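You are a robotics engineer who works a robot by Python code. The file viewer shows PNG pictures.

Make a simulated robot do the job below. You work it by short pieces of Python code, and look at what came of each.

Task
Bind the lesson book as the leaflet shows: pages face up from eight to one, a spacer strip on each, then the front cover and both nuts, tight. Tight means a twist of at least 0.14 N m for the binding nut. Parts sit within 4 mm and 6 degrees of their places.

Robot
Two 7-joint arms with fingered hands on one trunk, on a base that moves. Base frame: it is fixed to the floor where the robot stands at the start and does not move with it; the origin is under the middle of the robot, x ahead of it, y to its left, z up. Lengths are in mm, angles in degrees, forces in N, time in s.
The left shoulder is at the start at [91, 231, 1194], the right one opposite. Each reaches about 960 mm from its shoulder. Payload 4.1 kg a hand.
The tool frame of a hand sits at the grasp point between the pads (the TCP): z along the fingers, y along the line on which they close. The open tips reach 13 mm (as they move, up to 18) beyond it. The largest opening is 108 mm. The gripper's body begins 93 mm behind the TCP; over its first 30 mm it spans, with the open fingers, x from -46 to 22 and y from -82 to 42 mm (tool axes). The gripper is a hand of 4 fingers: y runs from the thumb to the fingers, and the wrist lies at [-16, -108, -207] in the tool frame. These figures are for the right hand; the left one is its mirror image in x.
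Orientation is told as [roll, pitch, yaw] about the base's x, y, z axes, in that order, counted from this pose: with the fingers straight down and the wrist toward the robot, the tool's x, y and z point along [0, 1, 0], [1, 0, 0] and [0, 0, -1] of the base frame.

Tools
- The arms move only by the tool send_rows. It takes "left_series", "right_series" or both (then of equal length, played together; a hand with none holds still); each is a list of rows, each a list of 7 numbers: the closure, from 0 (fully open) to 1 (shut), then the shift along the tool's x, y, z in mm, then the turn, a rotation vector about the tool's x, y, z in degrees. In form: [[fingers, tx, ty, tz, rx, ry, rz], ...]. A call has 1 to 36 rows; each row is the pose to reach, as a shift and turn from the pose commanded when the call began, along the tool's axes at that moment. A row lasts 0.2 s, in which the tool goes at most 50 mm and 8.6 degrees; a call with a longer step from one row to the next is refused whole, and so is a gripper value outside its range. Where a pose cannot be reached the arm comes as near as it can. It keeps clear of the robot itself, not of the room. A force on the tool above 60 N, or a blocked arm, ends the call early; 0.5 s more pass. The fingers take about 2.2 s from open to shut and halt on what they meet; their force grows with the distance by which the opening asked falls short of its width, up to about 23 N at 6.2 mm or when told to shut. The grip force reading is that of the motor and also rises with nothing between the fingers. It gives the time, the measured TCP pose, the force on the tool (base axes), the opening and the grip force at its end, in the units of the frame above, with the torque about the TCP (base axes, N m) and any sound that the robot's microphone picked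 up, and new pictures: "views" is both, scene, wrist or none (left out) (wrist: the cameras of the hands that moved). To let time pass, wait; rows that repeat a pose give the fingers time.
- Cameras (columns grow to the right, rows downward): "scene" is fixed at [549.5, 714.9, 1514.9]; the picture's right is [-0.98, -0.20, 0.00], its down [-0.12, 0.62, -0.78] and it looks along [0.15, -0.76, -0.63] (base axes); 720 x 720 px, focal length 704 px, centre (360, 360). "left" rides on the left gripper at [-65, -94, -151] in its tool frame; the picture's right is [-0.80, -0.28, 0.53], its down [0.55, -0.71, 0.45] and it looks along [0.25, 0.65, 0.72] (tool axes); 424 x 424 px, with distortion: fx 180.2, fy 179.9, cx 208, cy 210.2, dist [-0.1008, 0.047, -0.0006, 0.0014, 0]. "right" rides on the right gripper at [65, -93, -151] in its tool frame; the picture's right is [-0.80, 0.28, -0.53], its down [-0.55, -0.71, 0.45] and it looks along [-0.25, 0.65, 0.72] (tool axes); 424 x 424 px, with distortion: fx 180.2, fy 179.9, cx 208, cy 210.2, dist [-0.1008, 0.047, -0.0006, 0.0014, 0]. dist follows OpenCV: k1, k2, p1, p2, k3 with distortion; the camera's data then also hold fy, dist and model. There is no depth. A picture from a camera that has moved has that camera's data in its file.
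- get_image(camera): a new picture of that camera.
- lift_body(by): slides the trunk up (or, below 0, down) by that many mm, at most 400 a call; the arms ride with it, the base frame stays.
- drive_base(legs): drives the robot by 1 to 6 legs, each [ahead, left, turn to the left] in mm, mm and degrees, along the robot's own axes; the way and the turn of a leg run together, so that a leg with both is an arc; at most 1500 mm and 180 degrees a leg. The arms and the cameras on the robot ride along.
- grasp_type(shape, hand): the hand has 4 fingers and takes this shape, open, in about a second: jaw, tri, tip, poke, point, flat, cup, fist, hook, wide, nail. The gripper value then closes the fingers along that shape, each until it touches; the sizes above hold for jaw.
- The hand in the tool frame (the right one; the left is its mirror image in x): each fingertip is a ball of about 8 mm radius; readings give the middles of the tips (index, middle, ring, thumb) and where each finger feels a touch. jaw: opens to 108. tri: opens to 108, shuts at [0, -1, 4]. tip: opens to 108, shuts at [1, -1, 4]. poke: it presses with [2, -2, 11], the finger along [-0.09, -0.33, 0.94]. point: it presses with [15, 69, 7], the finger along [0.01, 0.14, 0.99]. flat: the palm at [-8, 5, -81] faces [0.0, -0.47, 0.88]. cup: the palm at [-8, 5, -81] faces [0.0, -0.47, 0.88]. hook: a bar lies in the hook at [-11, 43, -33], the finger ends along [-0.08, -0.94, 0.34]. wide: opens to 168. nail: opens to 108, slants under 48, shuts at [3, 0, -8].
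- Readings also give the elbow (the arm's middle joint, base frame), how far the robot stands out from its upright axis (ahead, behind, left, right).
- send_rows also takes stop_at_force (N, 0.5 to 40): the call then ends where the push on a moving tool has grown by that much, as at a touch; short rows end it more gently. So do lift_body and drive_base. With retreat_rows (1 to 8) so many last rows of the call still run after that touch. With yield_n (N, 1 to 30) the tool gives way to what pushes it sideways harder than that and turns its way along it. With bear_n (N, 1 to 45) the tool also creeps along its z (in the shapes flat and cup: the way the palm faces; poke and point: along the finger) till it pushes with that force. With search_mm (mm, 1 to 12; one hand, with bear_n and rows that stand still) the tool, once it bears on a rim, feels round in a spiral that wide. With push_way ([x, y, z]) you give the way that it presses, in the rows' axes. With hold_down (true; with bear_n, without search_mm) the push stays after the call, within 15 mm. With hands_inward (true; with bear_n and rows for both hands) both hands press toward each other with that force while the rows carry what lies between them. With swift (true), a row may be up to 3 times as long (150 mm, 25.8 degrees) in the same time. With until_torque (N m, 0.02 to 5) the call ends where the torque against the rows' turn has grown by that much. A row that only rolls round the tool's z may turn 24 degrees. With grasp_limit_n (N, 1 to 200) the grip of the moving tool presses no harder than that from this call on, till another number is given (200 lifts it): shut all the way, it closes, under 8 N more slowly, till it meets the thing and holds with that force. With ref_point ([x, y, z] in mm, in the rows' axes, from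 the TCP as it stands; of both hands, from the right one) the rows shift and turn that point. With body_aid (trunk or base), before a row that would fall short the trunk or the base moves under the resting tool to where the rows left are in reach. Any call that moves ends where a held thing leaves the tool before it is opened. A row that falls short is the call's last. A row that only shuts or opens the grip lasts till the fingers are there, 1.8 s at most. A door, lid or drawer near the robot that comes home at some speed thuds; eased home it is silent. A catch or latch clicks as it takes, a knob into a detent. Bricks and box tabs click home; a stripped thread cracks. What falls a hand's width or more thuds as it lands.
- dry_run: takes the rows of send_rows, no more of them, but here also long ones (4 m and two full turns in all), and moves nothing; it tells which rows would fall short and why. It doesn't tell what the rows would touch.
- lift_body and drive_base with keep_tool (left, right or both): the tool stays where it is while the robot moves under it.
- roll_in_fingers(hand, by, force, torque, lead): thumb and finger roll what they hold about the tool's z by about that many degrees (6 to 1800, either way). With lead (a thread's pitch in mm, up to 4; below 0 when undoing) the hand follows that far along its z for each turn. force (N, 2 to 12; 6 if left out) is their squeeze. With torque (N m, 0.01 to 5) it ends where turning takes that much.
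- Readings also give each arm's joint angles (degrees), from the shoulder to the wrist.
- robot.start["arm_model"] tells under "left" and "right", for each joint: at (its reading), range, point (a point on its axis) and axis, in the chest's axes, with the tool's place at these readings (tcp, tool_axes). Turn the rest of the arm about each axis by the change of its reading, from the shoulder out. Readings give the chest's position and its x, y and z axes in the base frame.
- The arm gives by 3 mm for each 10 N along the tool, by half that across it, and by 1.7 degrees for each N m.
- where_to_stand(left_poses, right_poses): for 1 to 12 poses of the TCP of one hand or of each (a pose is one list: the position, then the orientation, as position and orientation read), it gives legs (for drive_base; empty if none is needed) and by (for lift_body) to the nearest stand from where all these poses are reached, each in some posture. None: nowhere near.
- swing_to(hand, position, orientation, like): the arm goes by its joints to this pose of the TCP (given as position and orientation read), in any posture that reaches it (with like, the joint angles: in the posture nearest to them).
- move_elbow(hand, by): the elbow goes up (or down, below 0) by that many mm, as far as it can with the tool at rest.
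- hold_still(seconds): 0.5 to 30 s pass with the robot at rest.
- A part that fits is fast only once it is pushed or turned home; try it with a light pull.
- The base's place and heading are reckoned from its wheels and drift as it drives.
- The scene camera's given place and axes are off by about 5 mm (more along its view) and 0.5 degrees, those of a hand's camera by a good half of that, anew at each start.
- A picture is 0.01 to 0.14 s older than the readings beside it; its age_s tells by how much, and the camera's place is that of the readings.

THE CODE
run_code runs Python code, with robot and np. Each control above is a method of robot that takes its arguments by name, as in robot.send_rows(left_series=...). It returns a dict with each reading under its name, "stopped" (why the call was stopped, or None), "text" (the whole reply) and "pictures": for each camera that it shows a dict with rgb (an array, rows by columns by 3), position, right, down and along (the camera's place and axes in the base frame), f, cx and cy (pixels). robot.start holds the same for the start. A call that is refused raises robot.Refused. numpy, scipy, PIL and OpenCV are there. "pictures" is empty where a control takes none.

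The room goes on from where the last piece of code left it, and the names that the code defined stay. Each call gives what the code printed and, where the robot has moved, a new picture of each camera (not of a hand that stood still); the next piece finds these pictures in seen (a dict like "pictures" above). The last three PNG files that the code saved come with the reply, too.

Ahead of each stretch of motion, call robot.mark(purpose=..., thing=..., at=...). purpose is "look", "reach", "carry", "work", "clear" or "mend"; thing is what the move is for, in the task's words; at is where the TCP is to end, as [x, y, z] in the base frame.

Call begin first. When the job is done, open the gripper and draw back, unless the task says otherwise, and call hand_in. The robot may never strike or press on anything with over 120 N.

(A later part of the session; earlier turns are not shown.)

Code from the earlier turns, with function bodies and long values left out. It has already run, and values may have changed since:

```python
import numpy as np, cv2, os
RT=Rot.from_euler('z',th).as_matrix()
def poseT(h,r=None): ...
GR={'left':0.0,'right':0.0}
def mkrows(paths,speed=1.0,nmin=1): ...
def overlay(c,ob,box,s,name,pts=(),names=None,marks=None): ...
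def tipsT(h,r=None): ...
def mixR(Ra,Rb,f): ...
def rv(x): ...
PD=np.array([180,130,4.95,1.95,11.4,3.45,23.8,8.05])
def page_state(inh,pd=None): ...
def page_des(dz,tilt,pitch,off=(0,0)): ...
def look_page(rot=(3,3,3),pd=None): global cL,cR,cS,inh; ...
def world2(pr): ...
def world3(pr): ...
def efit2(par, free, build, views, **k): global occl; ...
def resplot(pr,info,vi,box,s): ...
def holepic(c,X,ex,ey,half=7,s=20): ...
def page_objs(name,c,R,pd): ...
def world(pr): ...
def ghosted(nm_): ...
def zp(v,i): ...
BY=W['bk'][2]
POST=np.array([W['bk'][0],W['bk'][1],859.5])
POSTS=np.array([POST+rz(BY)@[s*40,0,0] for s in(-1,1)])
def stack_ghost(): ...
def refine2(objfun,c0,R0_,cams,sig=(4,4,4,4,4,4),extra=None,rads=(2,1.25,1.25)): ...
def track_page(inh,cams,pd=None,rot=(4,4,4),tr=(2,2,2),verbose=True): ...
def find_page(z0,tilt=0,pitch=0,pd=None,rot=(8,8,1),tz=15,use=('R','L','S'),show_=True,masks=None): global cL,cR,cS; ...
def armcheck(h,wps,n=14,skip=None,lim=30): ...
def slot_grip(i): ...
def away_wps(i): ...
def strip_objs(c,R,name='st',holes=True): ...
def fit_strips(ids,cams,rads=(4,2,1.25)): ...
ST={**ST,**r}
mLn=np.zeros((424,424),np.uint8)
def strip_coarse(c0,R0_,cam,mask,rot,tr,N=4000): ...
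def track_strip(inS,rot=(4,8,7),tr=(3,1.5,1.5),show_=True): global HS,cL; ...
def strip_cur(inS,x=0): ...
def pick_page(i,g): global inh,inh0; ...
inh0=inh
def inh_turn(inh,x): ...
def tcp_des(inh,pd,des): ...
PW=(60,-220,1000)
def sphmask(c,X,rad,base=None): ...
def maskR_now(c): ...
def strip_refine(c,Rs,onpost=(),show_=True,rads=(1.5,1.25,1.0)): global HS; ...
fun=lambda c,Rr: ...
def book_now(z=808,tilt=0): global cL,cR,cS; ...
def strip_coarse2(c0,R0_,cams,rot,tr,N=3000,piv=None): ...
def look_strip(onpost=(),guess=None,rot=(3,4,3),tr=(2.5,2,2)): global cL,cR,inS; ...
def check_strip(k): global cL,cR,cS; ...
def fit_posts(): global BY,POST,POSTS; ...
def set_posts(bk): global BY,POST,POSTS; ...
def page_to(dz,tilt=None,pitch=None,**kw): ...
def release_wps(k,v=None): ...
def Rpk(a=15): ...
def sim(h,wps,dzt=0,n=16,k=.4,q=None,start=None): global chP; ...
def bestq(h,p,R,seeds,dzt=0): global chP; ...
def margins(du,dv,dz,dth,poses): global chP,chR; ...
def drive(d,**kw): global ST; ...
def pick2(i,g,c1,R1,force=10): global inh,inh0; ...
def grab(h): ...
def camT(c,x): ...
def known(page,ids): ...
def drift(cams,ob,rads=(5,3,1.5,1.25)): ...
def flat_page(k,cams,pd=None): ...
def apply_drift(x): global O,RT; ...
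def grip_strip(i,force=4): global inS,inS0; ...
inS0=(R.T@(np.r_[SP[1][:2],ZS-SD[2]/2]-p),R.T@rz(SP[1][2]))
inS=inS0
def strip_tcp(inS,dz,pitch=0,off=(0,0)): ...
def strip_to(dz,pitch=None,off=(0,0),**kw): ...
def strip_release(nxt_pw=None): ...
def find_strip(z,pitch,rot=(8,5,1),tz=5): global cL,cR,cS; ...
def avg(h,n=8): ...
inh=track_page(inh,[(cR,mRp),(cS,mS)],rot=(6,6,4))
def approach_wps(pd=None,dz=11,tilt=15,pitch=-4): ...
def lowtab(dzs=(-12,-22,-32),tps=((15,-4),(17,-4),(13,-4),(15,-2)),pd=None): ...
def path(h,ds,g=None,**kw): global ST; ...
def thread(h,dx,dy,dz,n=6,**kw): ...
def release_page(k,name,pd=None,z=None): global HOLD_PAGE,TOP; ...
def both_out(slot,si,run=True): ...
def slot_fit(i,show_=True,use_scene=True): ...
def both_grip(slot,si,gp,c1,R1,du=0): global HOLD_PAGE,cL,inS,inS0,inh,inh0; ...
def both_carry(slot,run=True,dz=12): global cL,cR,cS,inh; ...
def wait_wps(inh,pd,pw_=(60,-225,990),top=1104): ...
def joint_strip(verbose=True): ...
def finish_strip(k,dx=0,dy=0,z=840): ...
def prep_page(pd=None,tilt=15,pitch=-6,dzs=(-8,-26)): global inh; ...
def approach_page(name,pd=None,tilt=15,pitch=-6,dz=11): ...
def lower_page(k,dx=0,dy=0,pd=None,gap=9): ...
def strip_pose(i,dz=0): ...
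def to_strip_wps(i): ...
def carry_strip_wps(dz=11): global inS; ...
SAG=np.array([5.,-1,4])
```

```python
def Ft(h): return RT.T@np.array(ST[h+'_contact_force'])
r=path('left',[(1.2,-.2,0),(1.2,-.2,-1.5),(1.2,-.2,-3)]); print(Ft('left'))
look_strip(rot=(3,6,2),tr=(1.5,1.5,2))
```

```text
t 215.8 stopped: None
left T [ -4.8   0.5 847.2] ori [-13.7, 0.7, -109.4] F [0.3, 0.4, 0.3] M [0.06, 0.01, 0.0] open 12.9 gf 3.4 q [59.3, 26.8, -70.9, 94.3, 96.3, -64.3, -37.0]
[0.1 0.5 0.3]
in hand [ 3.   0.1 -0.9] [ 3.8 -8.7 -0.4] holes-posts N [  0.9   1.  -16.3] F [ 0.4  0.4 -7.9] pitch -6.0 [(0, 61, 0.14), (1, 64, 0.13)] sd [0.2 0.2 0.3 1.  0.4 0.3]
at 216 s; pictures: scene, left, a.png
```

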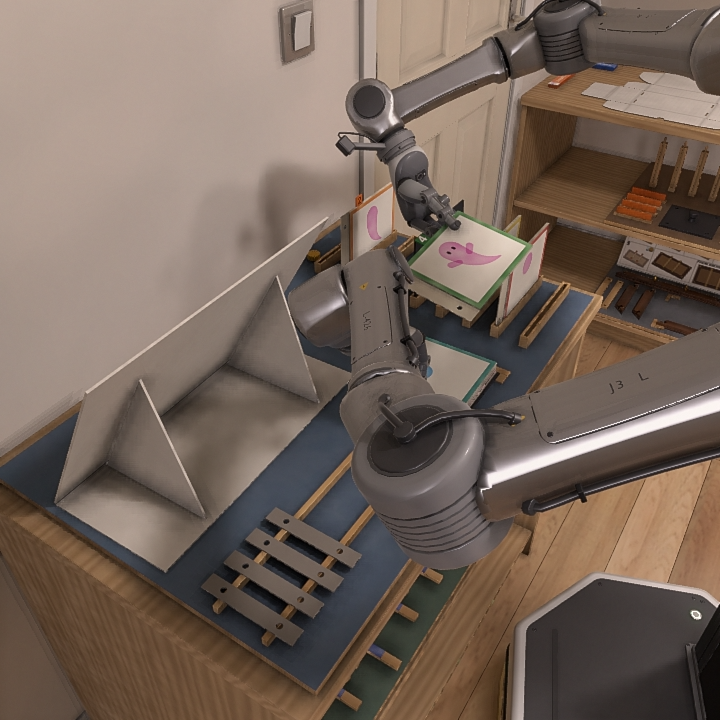

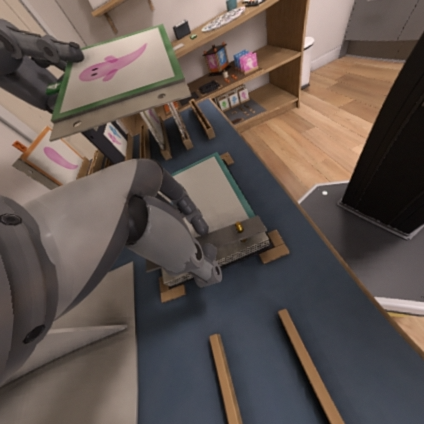

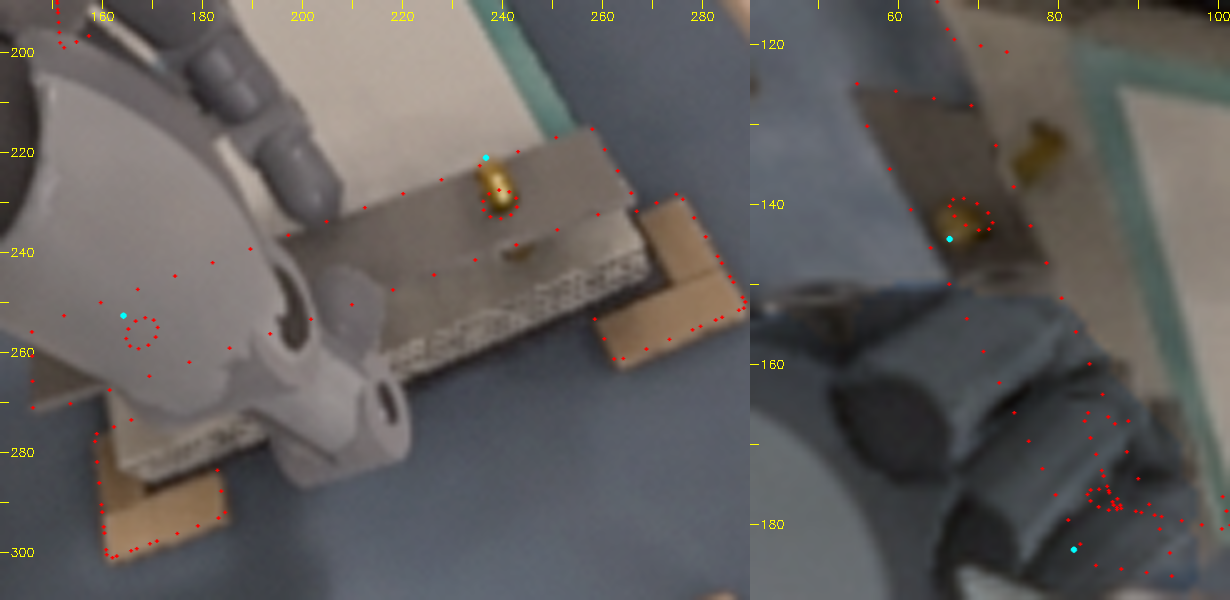

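```python
print(finish_strip(3,0,-.4,z=838))
```

```text
t 216.9 stopped: None
left T [ -4.8   0.6 838.9] ori [-13.7, 0.7, -109.5] F [-0.9, 0.0, 0.1] M [0.0, -0.02, 0.03] open 12.9 gf 3.0 q [58.7, 26.2, -71.2, 93.1, 96.0, -64.1, -37.9]
in hand [ 3.   1.2 -0.8] [ 2.2 -6.6  0.2] holes-posts N [  0.8  -0.4 -23.3] F [  0.6  -0.1 -17.8] pitch -3.9 [(0, 66, 0.22), (1, 66, 0.15)] sd [0.2 0.3 0.4 1.2 0.5 0.4]
t 218.4 stopped: None
left T [ -4.4   0.9 839.1] ori [-13.7, 0.6, -109.3] F [0.6, -0.1, 0.4] M [-0.03, -0.02, -0.05] open 29.1 gf 0.1 q [58.7, 26.2, -71.1, 93.1, 96.0, -64.1, -37.9]
t 220.7 stopped: None
left T [ 42.9 129.6 858.9] ori [3.3, 8.0, -89.8] F [0.0, -0.2, -0.5] M [0.0, 0.01, 0.02] open 29.0 gf 0.1 q [57.1, 41.0, -71.8, 104.5, 72.7, -55.2, -20.1]
strip centre [ -1.9  -0.3 823.7] ends z 823.1 824.3 [(0, 83, 0.19), (1, 75, 0.14)]
True
at 221 s; pictures: scene, left, a.png
```

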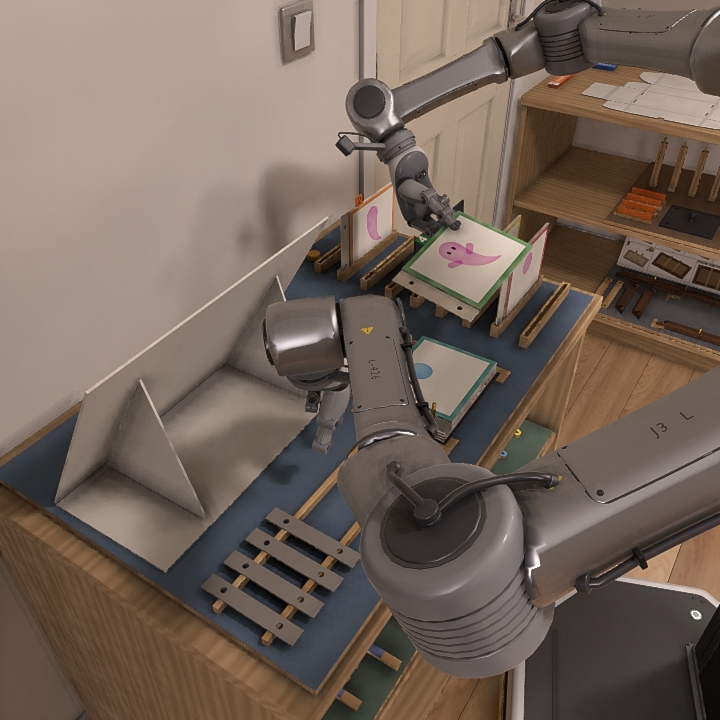

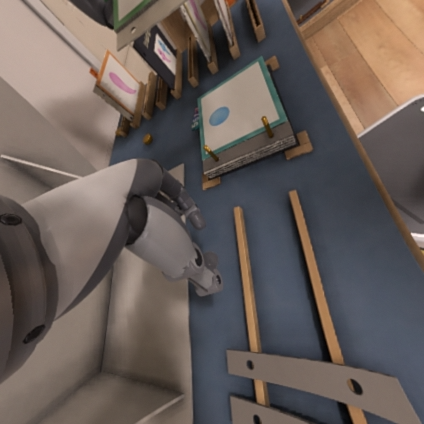

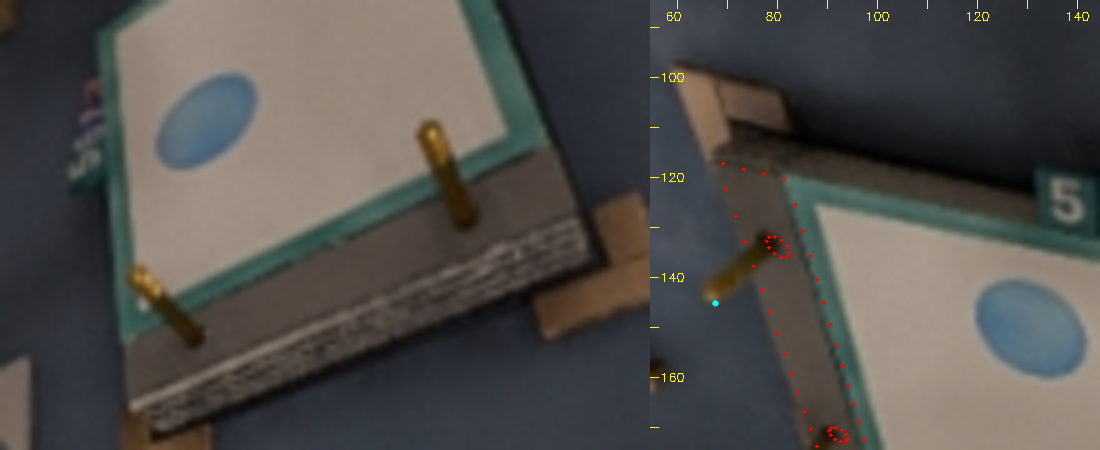

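```python
prep_page(dzs=(-21,)); set_posts([POST[0]*.5-1.0,POST[1],BY])
r=approach_page('page 4',dz=12)
```

```text
posts [-2.03, -0.73, 0.84] [0.2, 0.27, 0.23] was [-2.42, -0.19, 0.32] [(0, 81, 0.3), (1, 71, 0.16)]
turn in hand [6.8 2.  1.2] grip on page [54.8 47.7  3.7] [(0, 151, 0.17), (1, 122, 0.16), (2, 90, 0.27)]
holes-posts N [ 16.4 -86.5 101.2] F [ 15.5 -89.8 113. ] tilt 10.9 pitch -8.5 yaw -1.5
clear: {('hand', 'pg4'): (21.6, np.float64(0.36), 7), ('hand', 'board'): (14.7, np.float64(1.0), 16), ('held', 'postN'): (8.7, np.float64(1.0), 1), ('held', 'postF'): (14.7, np.float64(1.0), 5)}
arm: {} end q [  57.   48.  -80.   61.  -58.   98. -115.]
-21 15 -6 [  46. -129.  879.] [  52.   44.  -73.   56.  -65.  100. -117.] {'pg7': (21, 6)} {'board': 16, 'stack': 22}
-21 12 -6 [  47. -130.  872.] [  51.   44.  -72.   55.  -65.  100. -120.] {'pg7': (11, 6)} {'board': 22, 'stack': 16}
-21 15 -3 [  48. -129.  877.] [  53.   42.  -74.   51.  -64.  103. -119.] {'pg7': (11, 6)} {'board': 17, 'stack': 19}
-21 12 -3 [  49. -130.  870.] [  51.   42.  -73.   50.  -63.  102. -122.] {'pg7': (2, 6)} {'table': 21, 'board': 22, 'stack': 13}
t 222.9 stopped: None
right T [  48.1 -126.5  912.3] ori [-74.0, 73.2, -113.0] F [0.3, 1.0, -1.4] M [-0.05, -0.01, -0.02] open 0.0 gf 9.8 q [57.2, 48.4, -79.1, 62.1, -58.5, 97.8, -114.2]
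{}
turn in hand [7.2 1.9 0.8] grip on page [53.  48.5  2.6] [(0, 128, 0.19), (1, 166, 0.13), (2, 82, 0.12)]
holes-posts N [1.9 1.3 8.6] F [ 1.3  1.  17.9] tilt 14.8 pitch -6.7 yaw 0.6
at 223 s; pictures: scene, right, a.png
```

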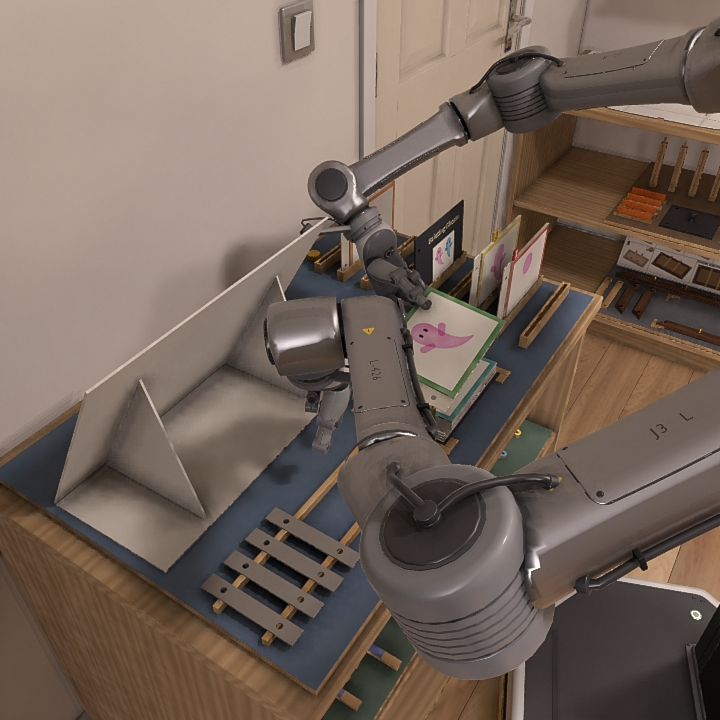

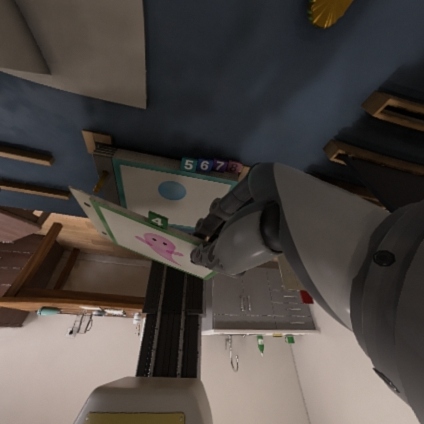

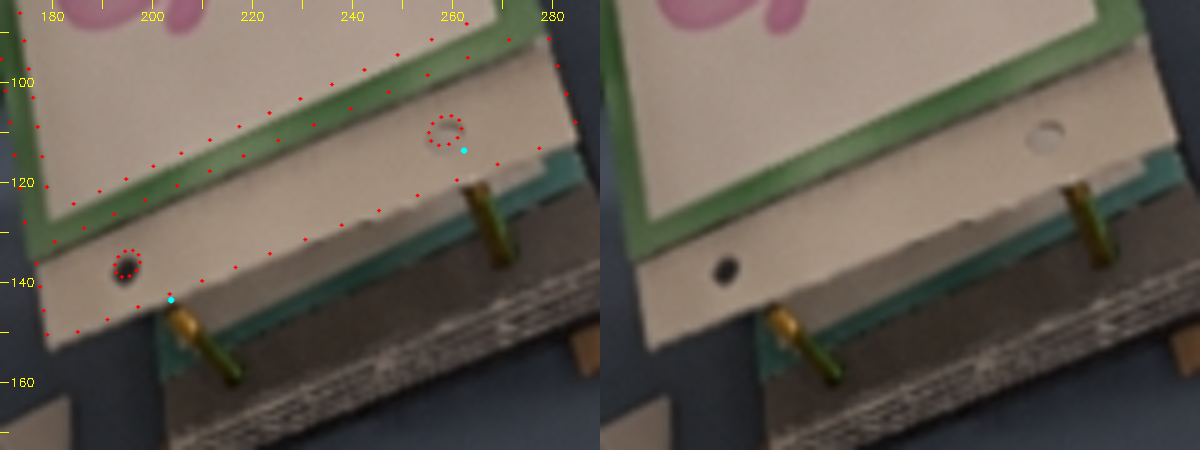

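```python
r=page_to(7,14.5,-6); look_page()
```

```text
t 223.8 stopped: None
right T [  45.8 -127.3  904.6] ori [-76.8, 73.5, -115.2] F [0.0, 0.0, -0.8] M [-0.04, -0.02, 0.02] open 0.0 gf 9.7 q [56.7, 47.5, -79.4, 60.4, -58.6, 98.3, -115.9]
{}
turn in hand [6.9 2.6 0.1] grip on page [52.5 47.   3. ] [(0, 128, 0.22), (1, 170, 0.14), (2, 83, 0.12)]
holes-posts N [1.  0.9 4.7] F [ 0.6  0.1 12.8] tilt 13.7 pitch -5.9 yaw 0.3
at 224 s; pictures: scene, right, a.png
```

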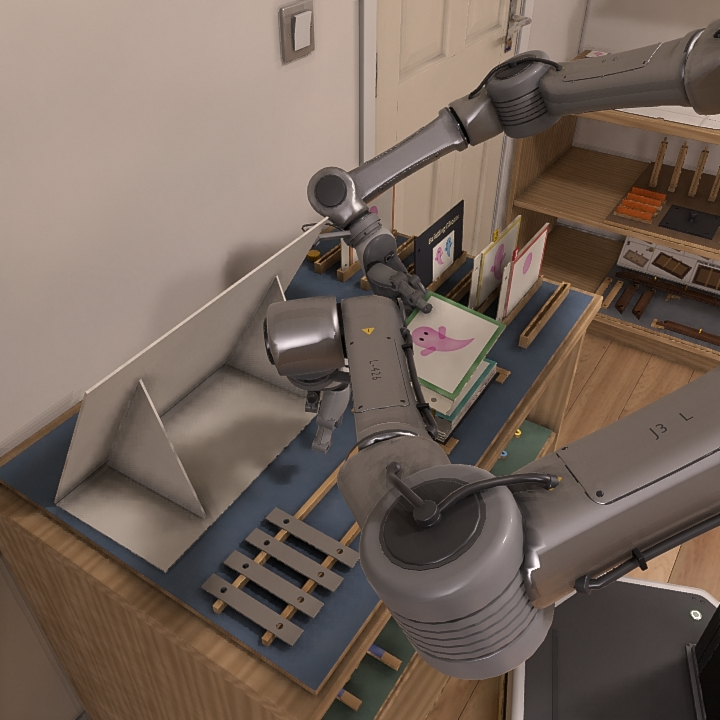

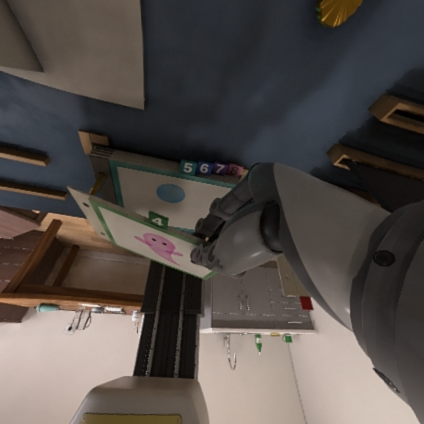

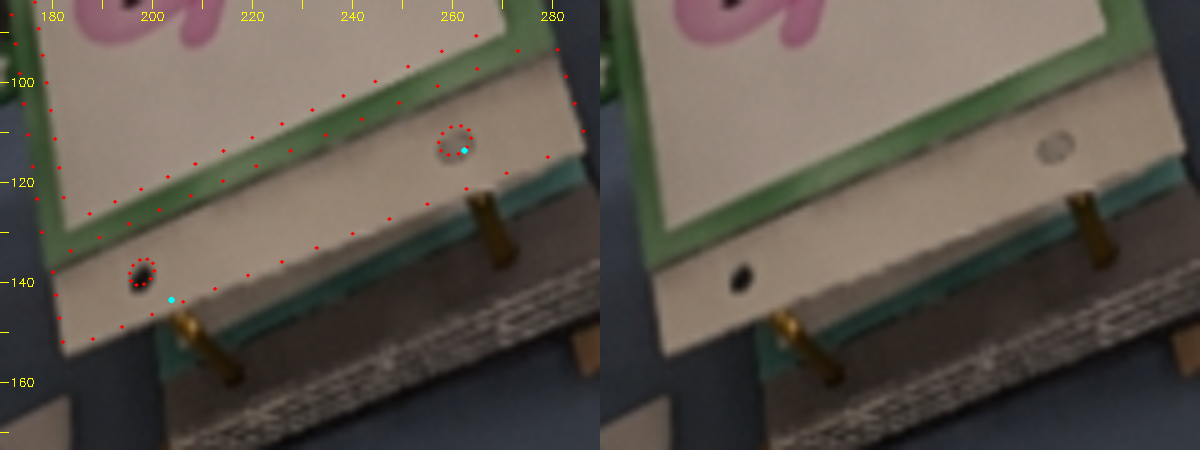

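```python
r=thread('right',-.6,-.2,-19); look_page(rot=(5,5,3))
H=page_state(inh); D=H-POSTS
ok=D[1,2]<-3.5 and D[0,2]>-19 and np.abs(D[:,:2]).max()<1.8; print(ok)
if ok:
    H=lower_page(4,float(np.clip(.3-D[:,0].mean(),-.8,.8)),float(np.clip(.2-D[:,1].mean(),-.8,.8)),gap=8)
    if H[1,2]<846 and abs(H[0,2]-834)<3: r=release_page(4,'page 4',z=860)
```

```text
t 225.8 stopped: None
right T [  48.  -129.2  885.8] ori [-76.8, 73.5, -115.2] F [0.7, -0.4, -0.6] M [-0.05, -0.02, 0.01] open 0.0 gf 10.2 q [55.6, 45.9, -79.8, 57.8, -59.3, 97.7, -117.7]
turn in hand [7.8 2.8 0. ] grip on page [54.1 49.8  3.3] [(0, 121, 0.25), (1, 176, 0.09), (2, 87, 0.15)]
holes-posts N [  0.7   0.5 -16. ] F [ 0.2 -0.1 -6.7] tilt 13.5 pitch -6.7 yaw 0.4
holes-posts N [  0.7   0.5 -16. ] F [ 0.2 -0.1 -6.7] tilt 13.5 pitch -6.7 yaw 0.4
True
holes-posts N [  0.7   0.5 -16. ] F [ 0.2 -0.1 -6.7] tilt 13.5 pitch -6.7 yaw 0.4
t 226.8 stopped: None
right T [  46.9 -129.8  876.1] ori [-76.8, 73.5, -115.2] F [0.8, 0.0, -0.5] M [-0.02, 0.0, 0.0] open 0.0 gf 10.2 q [55.1, 45.1, -80.1, 56.4, -59.6, 97.4, -118.7]
{'pg7': (21, 6)}
turn in hand [ 7.9  3.6 -0.2] grip on page [54.1 49.1  3.6] [(0, 119, 0.22), (1, 181, 0.13), (2, 83, 0.12)]
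holes-posts N [  0.8   0.6 -24.6] F [  0.2  -0.3 -14.9] tilt 12.7 pitch -6.9 yaw 0.2
holes-posts N [  0.8   0.6 -24.6] F [  0.2  -0.3 -14.9] tilt 12.7 pitch -6.9 yaw 0.2
clear: {('hand', 'board'): (15.7, np.float64(0.29), 16), ('hand', 'stack'): (12.7, np.float64(0.78), 0)}
arm: {'pg7': (17, 0.0, 6)} end q [  59.   49.  -80.   60.  -71.   85. -119.]
t 229.6 stopped: None
right T [ 102.1 -139.5  856.1] ori [-23.4, 64.4, -63.4] F [0.7, -0.5, 0.9] M [0.01, 0.0, 0.0] open 20.7 gf 0.0 q [59.1, 49.4, -80.8, 60.9, -70.3, 84.8, -118.3]
holes [-41.4  -0.6 827.2] [ 38.6   1.6 827.3] tilt -0.1 pitch -0.1 corners z [np.float64(826.2), np.float64(826.4), np.float64(825.9), np.float64(826.1)] [(0, 180, 0.18), (1, 78, 0.11)]
at 230 s; pictures: scene, right, a.png
```

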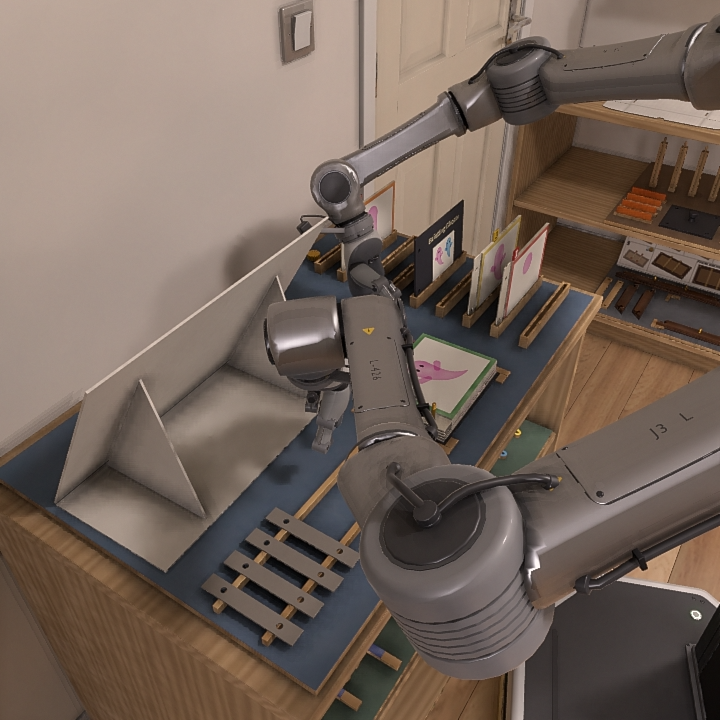

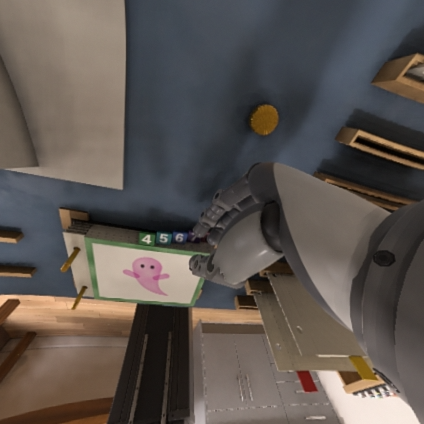

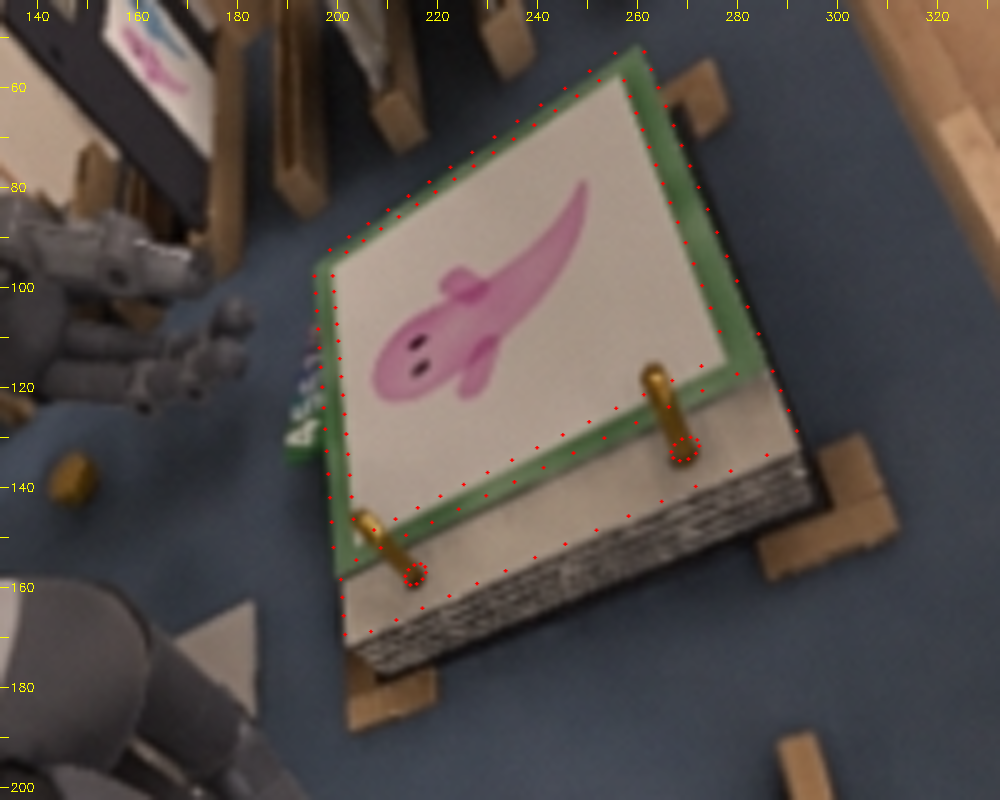

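```python
both_out(2,4,run=False)
def fetch_test(slot,dzt=0,k=0):
    g=slot_grip(slot); _,Rh=tcp_des(inh_turn(inh0,SAG),PD,page_des(10,14,-6)); pw_=np.array(PW,float)
    w2=away_wps(slot)+[(g,Rpk(),1.),(g+[0,0,50],Rpk(),1.),(np.array([g[0]+(pw_[0]-g[0])*.03,-368,1100]),mixR(Rpk(),Rh,.03),1.),(np.array([g[0]+(pw_[0]-g[0])*.55,-280,1086]),mixR(Rpk(),Rh,.52),1.),(pw_,Rh,1.)]
    w2=[(a,b,GR['right']) for a,b,c in w2]
    if dzt==0:
        rows=mkrows({'right':w2},1.05); print(len(rows['right_series']),robot.dry_run(**rows)['text'][:300])
    sim('right',w2,dzt,n=14,k=k)
fetch_test(2)
```

```text
{4: array([-12.9, 249.2,   0.1]), 5: array([-12.9, 287.4,   0.4])} [(0, 41, 0.25)]
clear: {('hand', 'board'): (21.5, np.float64(0.0), 16), ('hand', 'pg2'): (-7.6, np.float64(1.0), 1)}
arm: {} end q [  57.  114.  -96.  134. -157.   27.  -72.]
clear: {('hand', 'table'): (12.1, np.float64(1.0), 1)}
arm: {} end q [ 55.  45. -66.  83. 109. -74. -68.]
every row is in reach
left fingertips at the last pose, as now bent (base frame): [[702.0, 193.0, 836.0], [729.0, 211.0, 877.0], [748.0, 209.0, 883.0], [719.0, 235.0, 838.0]]
right fingertips at the l
28 every row is in reach
right fingertips at the last pose, as now bent (base frame): [[613.0, -242.0, 981.0], [601.0, -256.0, 984.0], [639.0, -305.0, 1019.0], [609.0, -243.0, 1018.0]]
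[ 126. -150.  897.] [  62.   53.  -80.   63.  -71.   85. -119.] 0.0 30 {}
[ 122. -175.  963.] [  66.   66.  -78.   83.  -78.   79. -112.] 0.0 36 {}
[  99. -234. 1003.] [  66.   82.  -75.  104.  -87.   70. -108.] 0.0 40 {}
[  73. -305. 1015.] [  61.  100.  -74.  120.  -97.   55. -108.] 0.0 24 {}
[  45. -391. 1005.] [  52.  117.  -80.  128. -109.   31. -110.] 0.0 16 {}
[  35. -415.  954.] [  58.  116.  -95.  133. -152.   26.  -77.] 0.0 11 {}
[  35. -408.  972.] [  60.  118.  -95.  134. -145.   26.  -83.] 0.0 10 {}
[  35. -390. 1061.] [  57.  126.  -80.  134. -109.   27. -111.] 0.0 10 {}
[  37. -353. 1099.] [  59.  122.  -70.  131.  -91.   43. -118.] 0.0 13 {}
[  41. -320. 1095.] [  60.  109.  -66.  122.  -82.   62. -117.] 0.0 22 {}
[  47. -288. 1088.] [  62.   97.  -66.  112.  -74.   76. -116.] 0.0 32 {}
[  52. -262. 1074.] [  63.   86.  -69.  100.  -67.   85. -115.] 0.0 30 {}
[  56. -239. 1042.] [  61.   76.  -73.   88.  -61.   93. -116.] 0.0 22 {}
[  60. -220. 1000.] [  58.   66.  -77.   74.  -54.  100. -118.] 0.0 15 {}
at 230 s; pictures: scene
```

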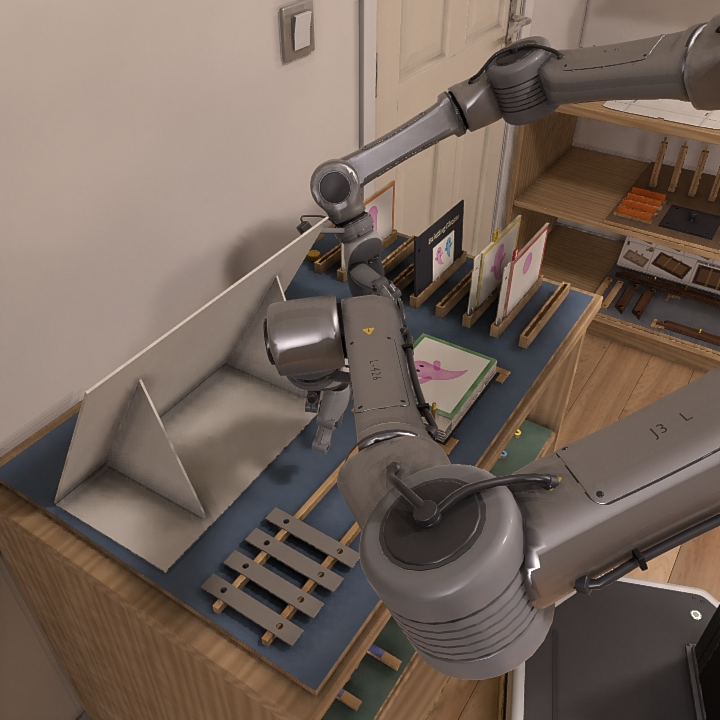

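```python
r=both_out(2,4)
c1,R1,gp=slot_fit(2)
cL=grab('left'); ob=fit_strips([4,5],[(cL,mLn)]); overlay(cL,ob,(140,190,310,330),5,'a.png',pts=tipsT('left')[[0,3]])
rows=mkrows({'right':[(gp+[1.5,-.6,1.5],Rpk(),GR['right'])]},.22); print(robot.dry_run(**rows)['text'][:300])
```

```text
{4: array([-12.9, 249.2,   0.1]), 5: array([-12.9, 287.6,   0.2])} [(0, 41, 0.22)]
clear: {('hand', 'board'): (21.5, np.float64(0.0), 16), ('hand', 'pg2'): (-7.6, np.float64(1.0), 1)}
arm: {} end q [  57.  114.  -96.  134. -157.   27.  -72.]
clear: {('hand', 'table'): (12.1, np.float64(1.0), 1)}
arm: {} end q [ 55.  45. -66.  83. 109. -74. -68.]
every row is in reach
left fingertips at the last pose, as now bent (base frame): [[702.0, 193.0, 836.0], [729.0, 211.0, 877.0], [748.0, 209.0, 883.0], [719.0, 235.0, 838.0]]
right fingertips at the l
t 233.8 stopped: None
right T [  37.7 -413.   942.9] ori [15.1, -0.3, -21.4] F [-0.6, 0.4, -0.7] M [-0.01, 0.0, 0.0] open 28.6 gf 0.1 q [54.6, 113.9, -93.6, 134.4, -158.2, 27.8, -70.8]
left T [-18.4 244.1 828.5] ori [-11.1, 0.5, -110.0] F [0.4, 0.3, -0.5] M [0.01, -0.03, 0.0] open 25.3 gf 0.1 q [54.6, 45.1, -65.1, 84.3, 108.5, -73.5, -67.7]
centre [  38.8 -351.7  867.6] grip point [  35.4 -407.4  917.3] [(0, 107, 0.42)]
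{4: array([-14. , 247.2,   0.7]), 5: array([-14.1, 285.2,   0.3])} [(0, 48, 0.12)]
every row is in reach
right fingertips at the last pose, as now bent (base frame): [[542.0, -411.0, 916.0], [535.0, -428.0, 912.0], [496.0, -449.0, 969.0], [497.0, -405.0, 915.0]]
at 234 s; pictures: scene, right, left, b.png, a.png
```

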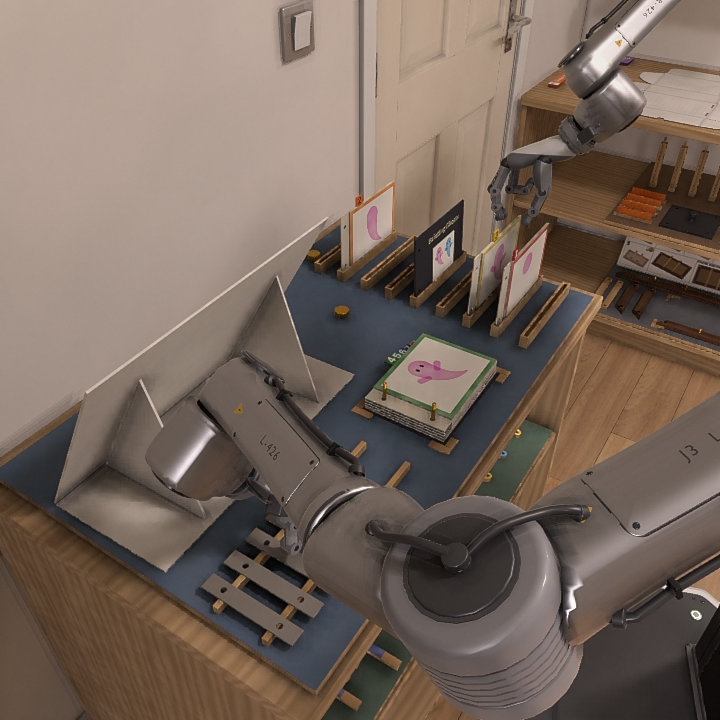

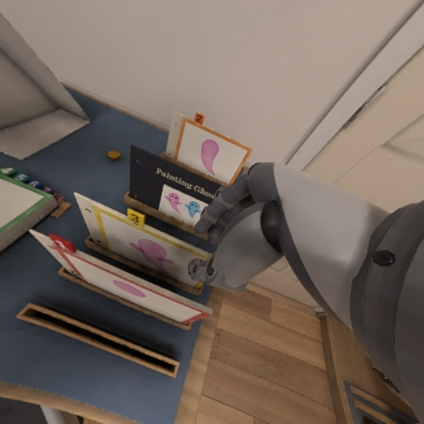

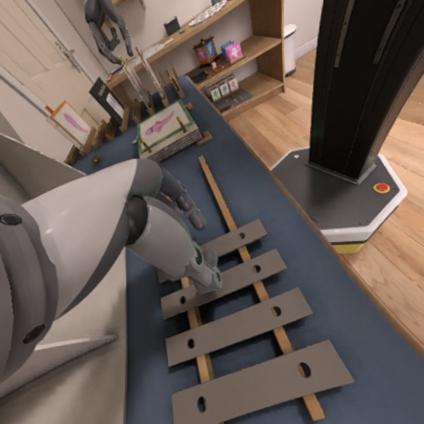

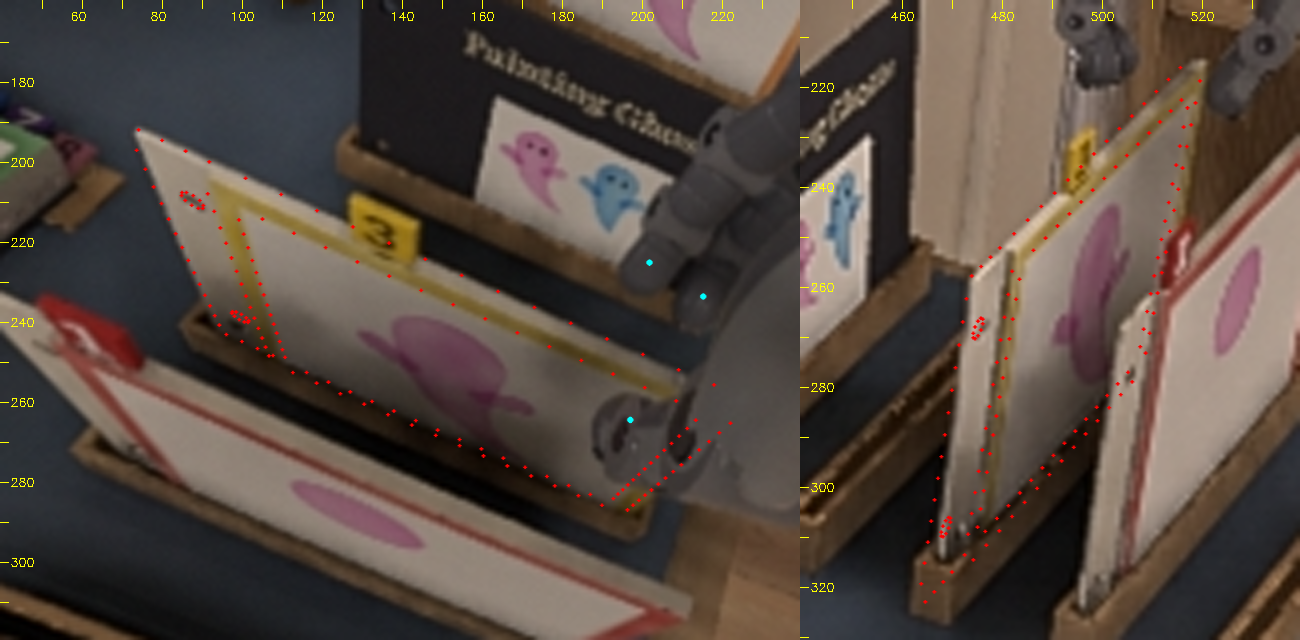

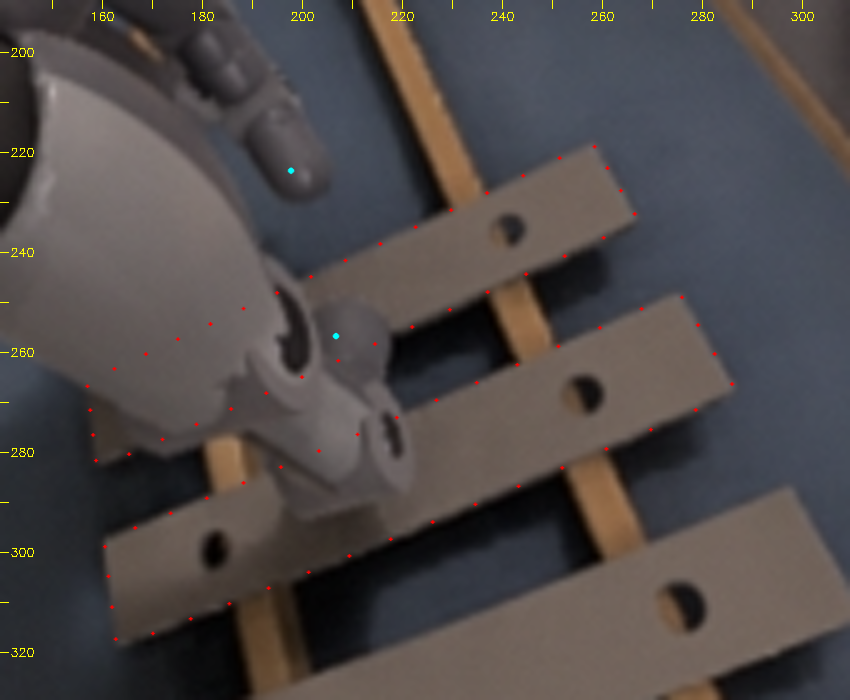

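```python
r=both_grip(2,4,gp+[0,0,1.2],c1,R1)
if not r['stopped']: both_carry(2,run=False,dz=11)
```

```text
t 235.3 stopped: None
right T [  35.3 -410.2  919.6] ori [14.8, 0.3, -21.4] F [-0.1, -0.6, -0.2] M [0.0, 0.01, 0.0] open 28.6 gf 0.0 q [53.2, 110.2, -94.7, 134.0, -163.8, 30.3, -65.7]
left T [-17.9 243.8 813.6] ori [-10.8, 0.2, -109.5] F [0.4, -0.4, 0.1] M [-0.02, 0.02, -0.02] open 25.3 gf 0.1 q [53.6, 43.8, -65.1, 82.1, 108.0, -72.9, -69.1]
t 237.8 stopped: None
right T [  35.4 -410.3  919.7] ori [14.8, 0.3, -21.4] F [-0.4, -0.4, -0.5] M [0.0, -0.05, 0.01] open 2.2 gf 10.1 q [53.2, 110.2, -94.7, 134.0, -163.8, 30.3, -65.7]
[[9.0, 0.7, 4.4], [-9.8, 0.1, 4.3], None, [0.8, -4.9, 3.2]]
t 239.6 stopped: None
left T [-16.5 244.9 814.4] ori [-10.8, 0.2, -109.5] F [-0.4, 0.9, 2.2] M [0.01, -0.02, -0.01] open 13.3 gf 3.9 q [53.7, 43.8, -65.1, 82.1, 108.0, -72.9, -69.1]
[[0.8, 11.1, -0.8], None, None, [4.0, -10.1, -1.3]] [[-1.5, 14.5, -7.1], [10.4, -3.8, -58.7], [26.8, -6.9, -66.9], [-0.3, -16.5, -8.0]]
{4: array([-14. , 244. ,   0.1])} [(0, 17, 0.1)]
[ 2.3  0.9 -1.1]
clear: {('hand', 'pg1'): (15.4, np.float64(0.0), 11), ('held', 'table'): (-1.2, np.float64(0.0), 0)}
clear: {('hand', 'pg1'): (15.4, np.float64(0.0), 11), ('held', 'table'): (-41.3, np.float64(0.0), 0), ('held', 'tab1'): (17.3, np.float64(0.41), 14), ('held', 'pg1'): (21.3, np.float64(0.41), 7)}
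arm: {} end q [  55.   64.  -73.   72.  -56.  102. -118.]
arm: {} end q [ 61.  28. -71.  97.  97. -62. -34.]
27 every row is in reach
left fingertips at the last pose, as now bent (base frame): [[626.0, -32.0, 877.0], [654.0, -22.0, 926.0], [672.0, -24.0, 930.0], [637.0, -3.0, 878.0]]
right fingertips at the la
at 240 s; pictures: scene, right, left, a.png
```

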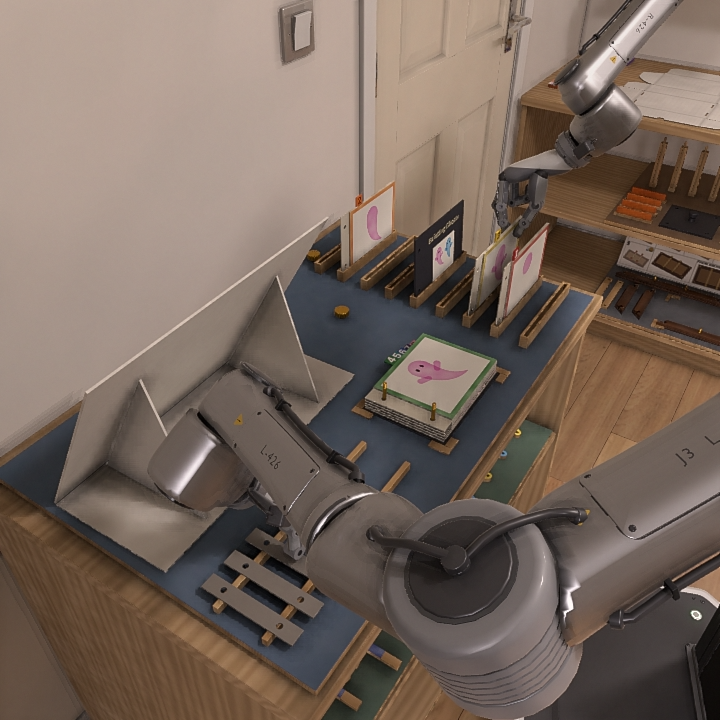

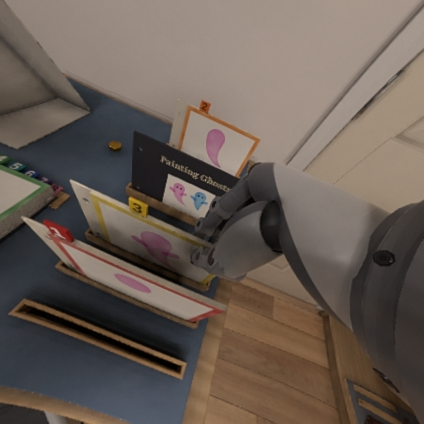

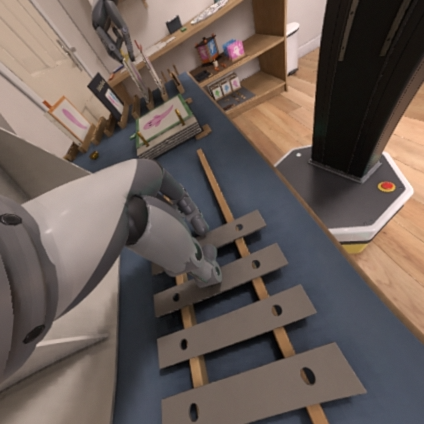

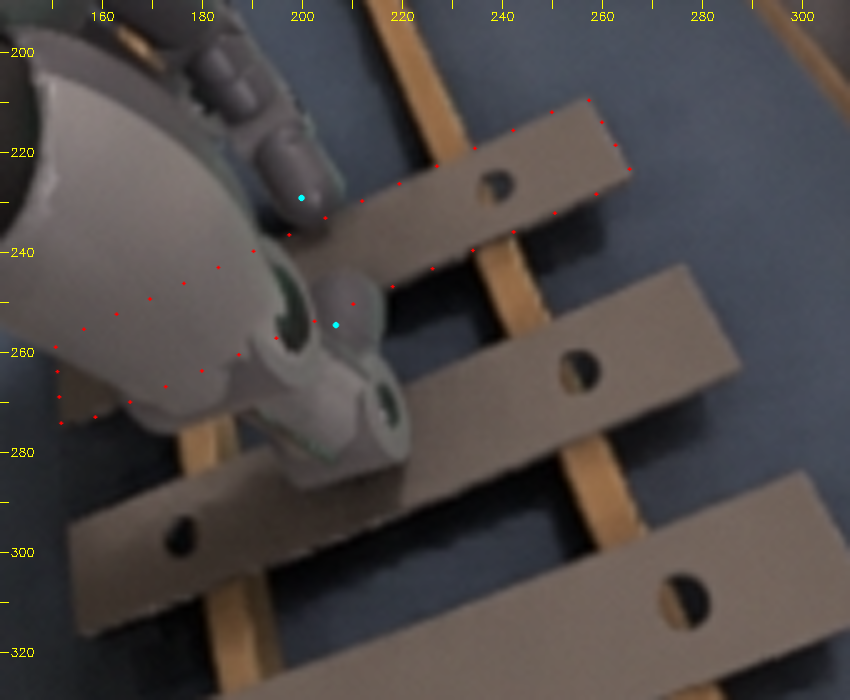

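```python
r=both_carry(2,dz=11)
```

```text
clear: {('hand', 'pg1'): (15.4, np.float64(0.0), 11), ('held', 'table'): (-1.2, np.float64(0.0), 0)}
clear: {('hand', 'pg1'): (15.4, np.float64(0.0), 11), ('held', 'table'): (-41.3, np.float64(0.0), 0), ('held', 'tab1'): (17.3, np.float64(0.41), 14), ('held', 'pg1'): (21.3, np.float64(0.41), 7)}
arm: {} end q [  55.   64.  -73.   72.  -56.  102. -118.]
arm: {} end q [ 61.  28. -71.  97.  97. -62. -34.]
27 every row is in reach
left fingertips at the last pose, as now bent (base frame): [[626.0, -32.0, 877.0], [654.0, -22.0, 926.0], [672.0, -24.0, 930.0], [637.0, -3.0, 878.0]]
right fingertips at the la
t 245.6 stopped: None
right T [  58.6 -218.9  998.8] ori [-65.6, 77.2, -106.4] F [0.2, 0.2, 0.3] M [-0.01, -0.04, 0.0] open 2.0 gf 10.4 q [55.4, 64.9, -72.5, 74.3, -56.4, 101.0, -116.6]
left T [ -4.5   0.4 870.7] ori [-12.3, 0.2, -107.5] F [-0.4, -0.3, 0.8] M [0.0, 0.02, 0.0] open 12.8 gf 2.8 q [61.2, 29.4, -71.7, 98.5, 96.3, -61.5, -33.3]
[[2.6, 11.6, -0.4], None, None, [4.2, -9.3, -0.6]] [[9.2, 0.6, 5.5], [-9.9, 0.2, 4.4], None, [-0.3, -5.5, 1.8]]
turn in hand [ 4.9 -3.   7. ] grip on page [56.8 49.5  2.3] [(0, 153, 0.18), (1, 126, 0.12)]
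holes-posts N [  3.6 -93.3  93.4] F [  3.1 -89.1 101. ] tilt 16.1 pitch -5.5 yaw 3.9
in hand [2.7 1.  0. ] [-0.1 -5.5 -1.5] holes-posts N [0.3 0.2 7.8] F [ 0.2 -0.  13.4] pitch -4.0 [(0, 68, 0.15), (1, 70, 0.19)] sd [0.2 0.2 0.4 0.9 0.4 0.3]
at 246 s; pictures: scene, right, left, a.png
```

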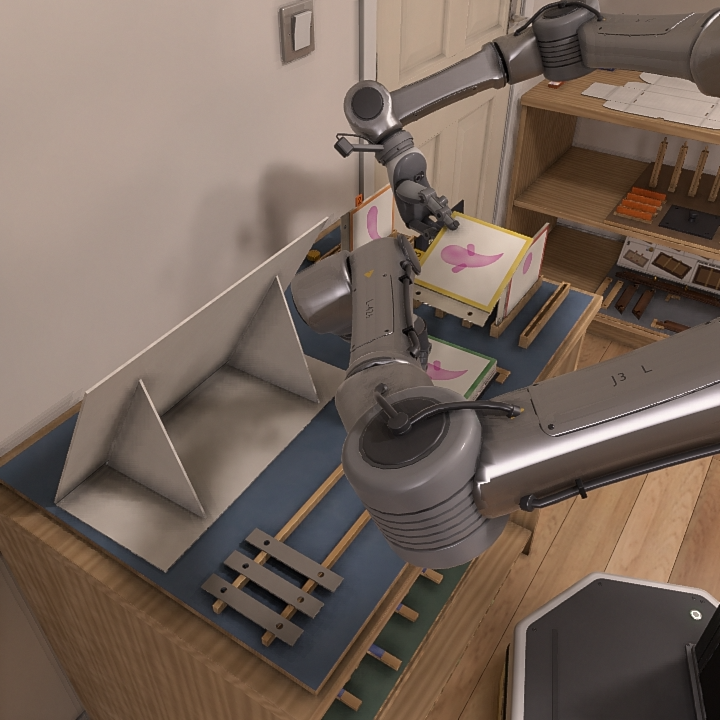

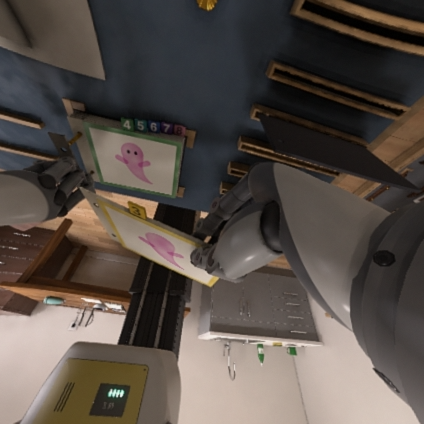

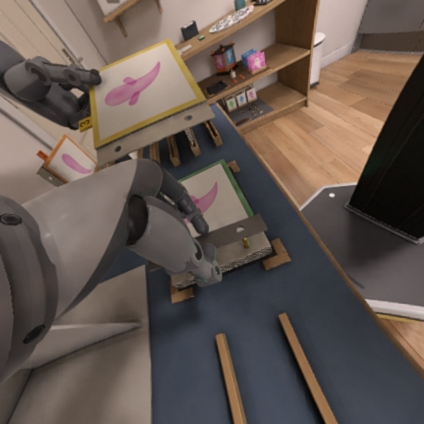

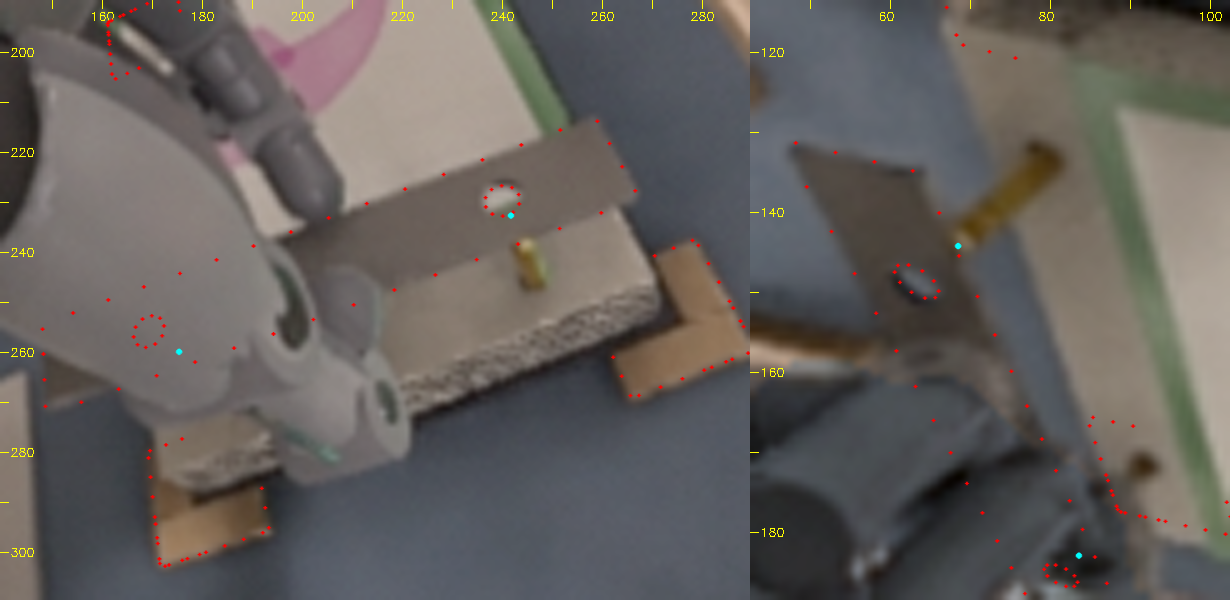

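```python
r=thread('left',.1,0,-19.5,n=6); print(Ft('left'))
look_strip(rot=(3,6,2),tr=(1.5,1.5,2))
```

```text
t 247.5 stopped: None
left T [ -4.7  -0.  850.9] ori [-12.3, 0.2, -107.5] F [0.7, 0.8, 0.2] M [-0.03, 0.0, 0.02] open 12.8 gf 3.2 q [59.9, 28.3, -72.4, 96.5, 95.4, -60.8, -35.0]
[0.4 1.  0.2]
in hand [ 2.6  1.  -0.1] [ 0.7 -6.5 -1.6] holes-posts N [  0.2  -0.1 -12.6] F [-0.1 -0.5 -5.7] pitch -5.0 [(0, 63, 0.1), (1, 68, 0.19)] sd [0.2 0.2 0.4 1.  0.4 0.3]
at 248 s; pictures: scene, left, a.png
```

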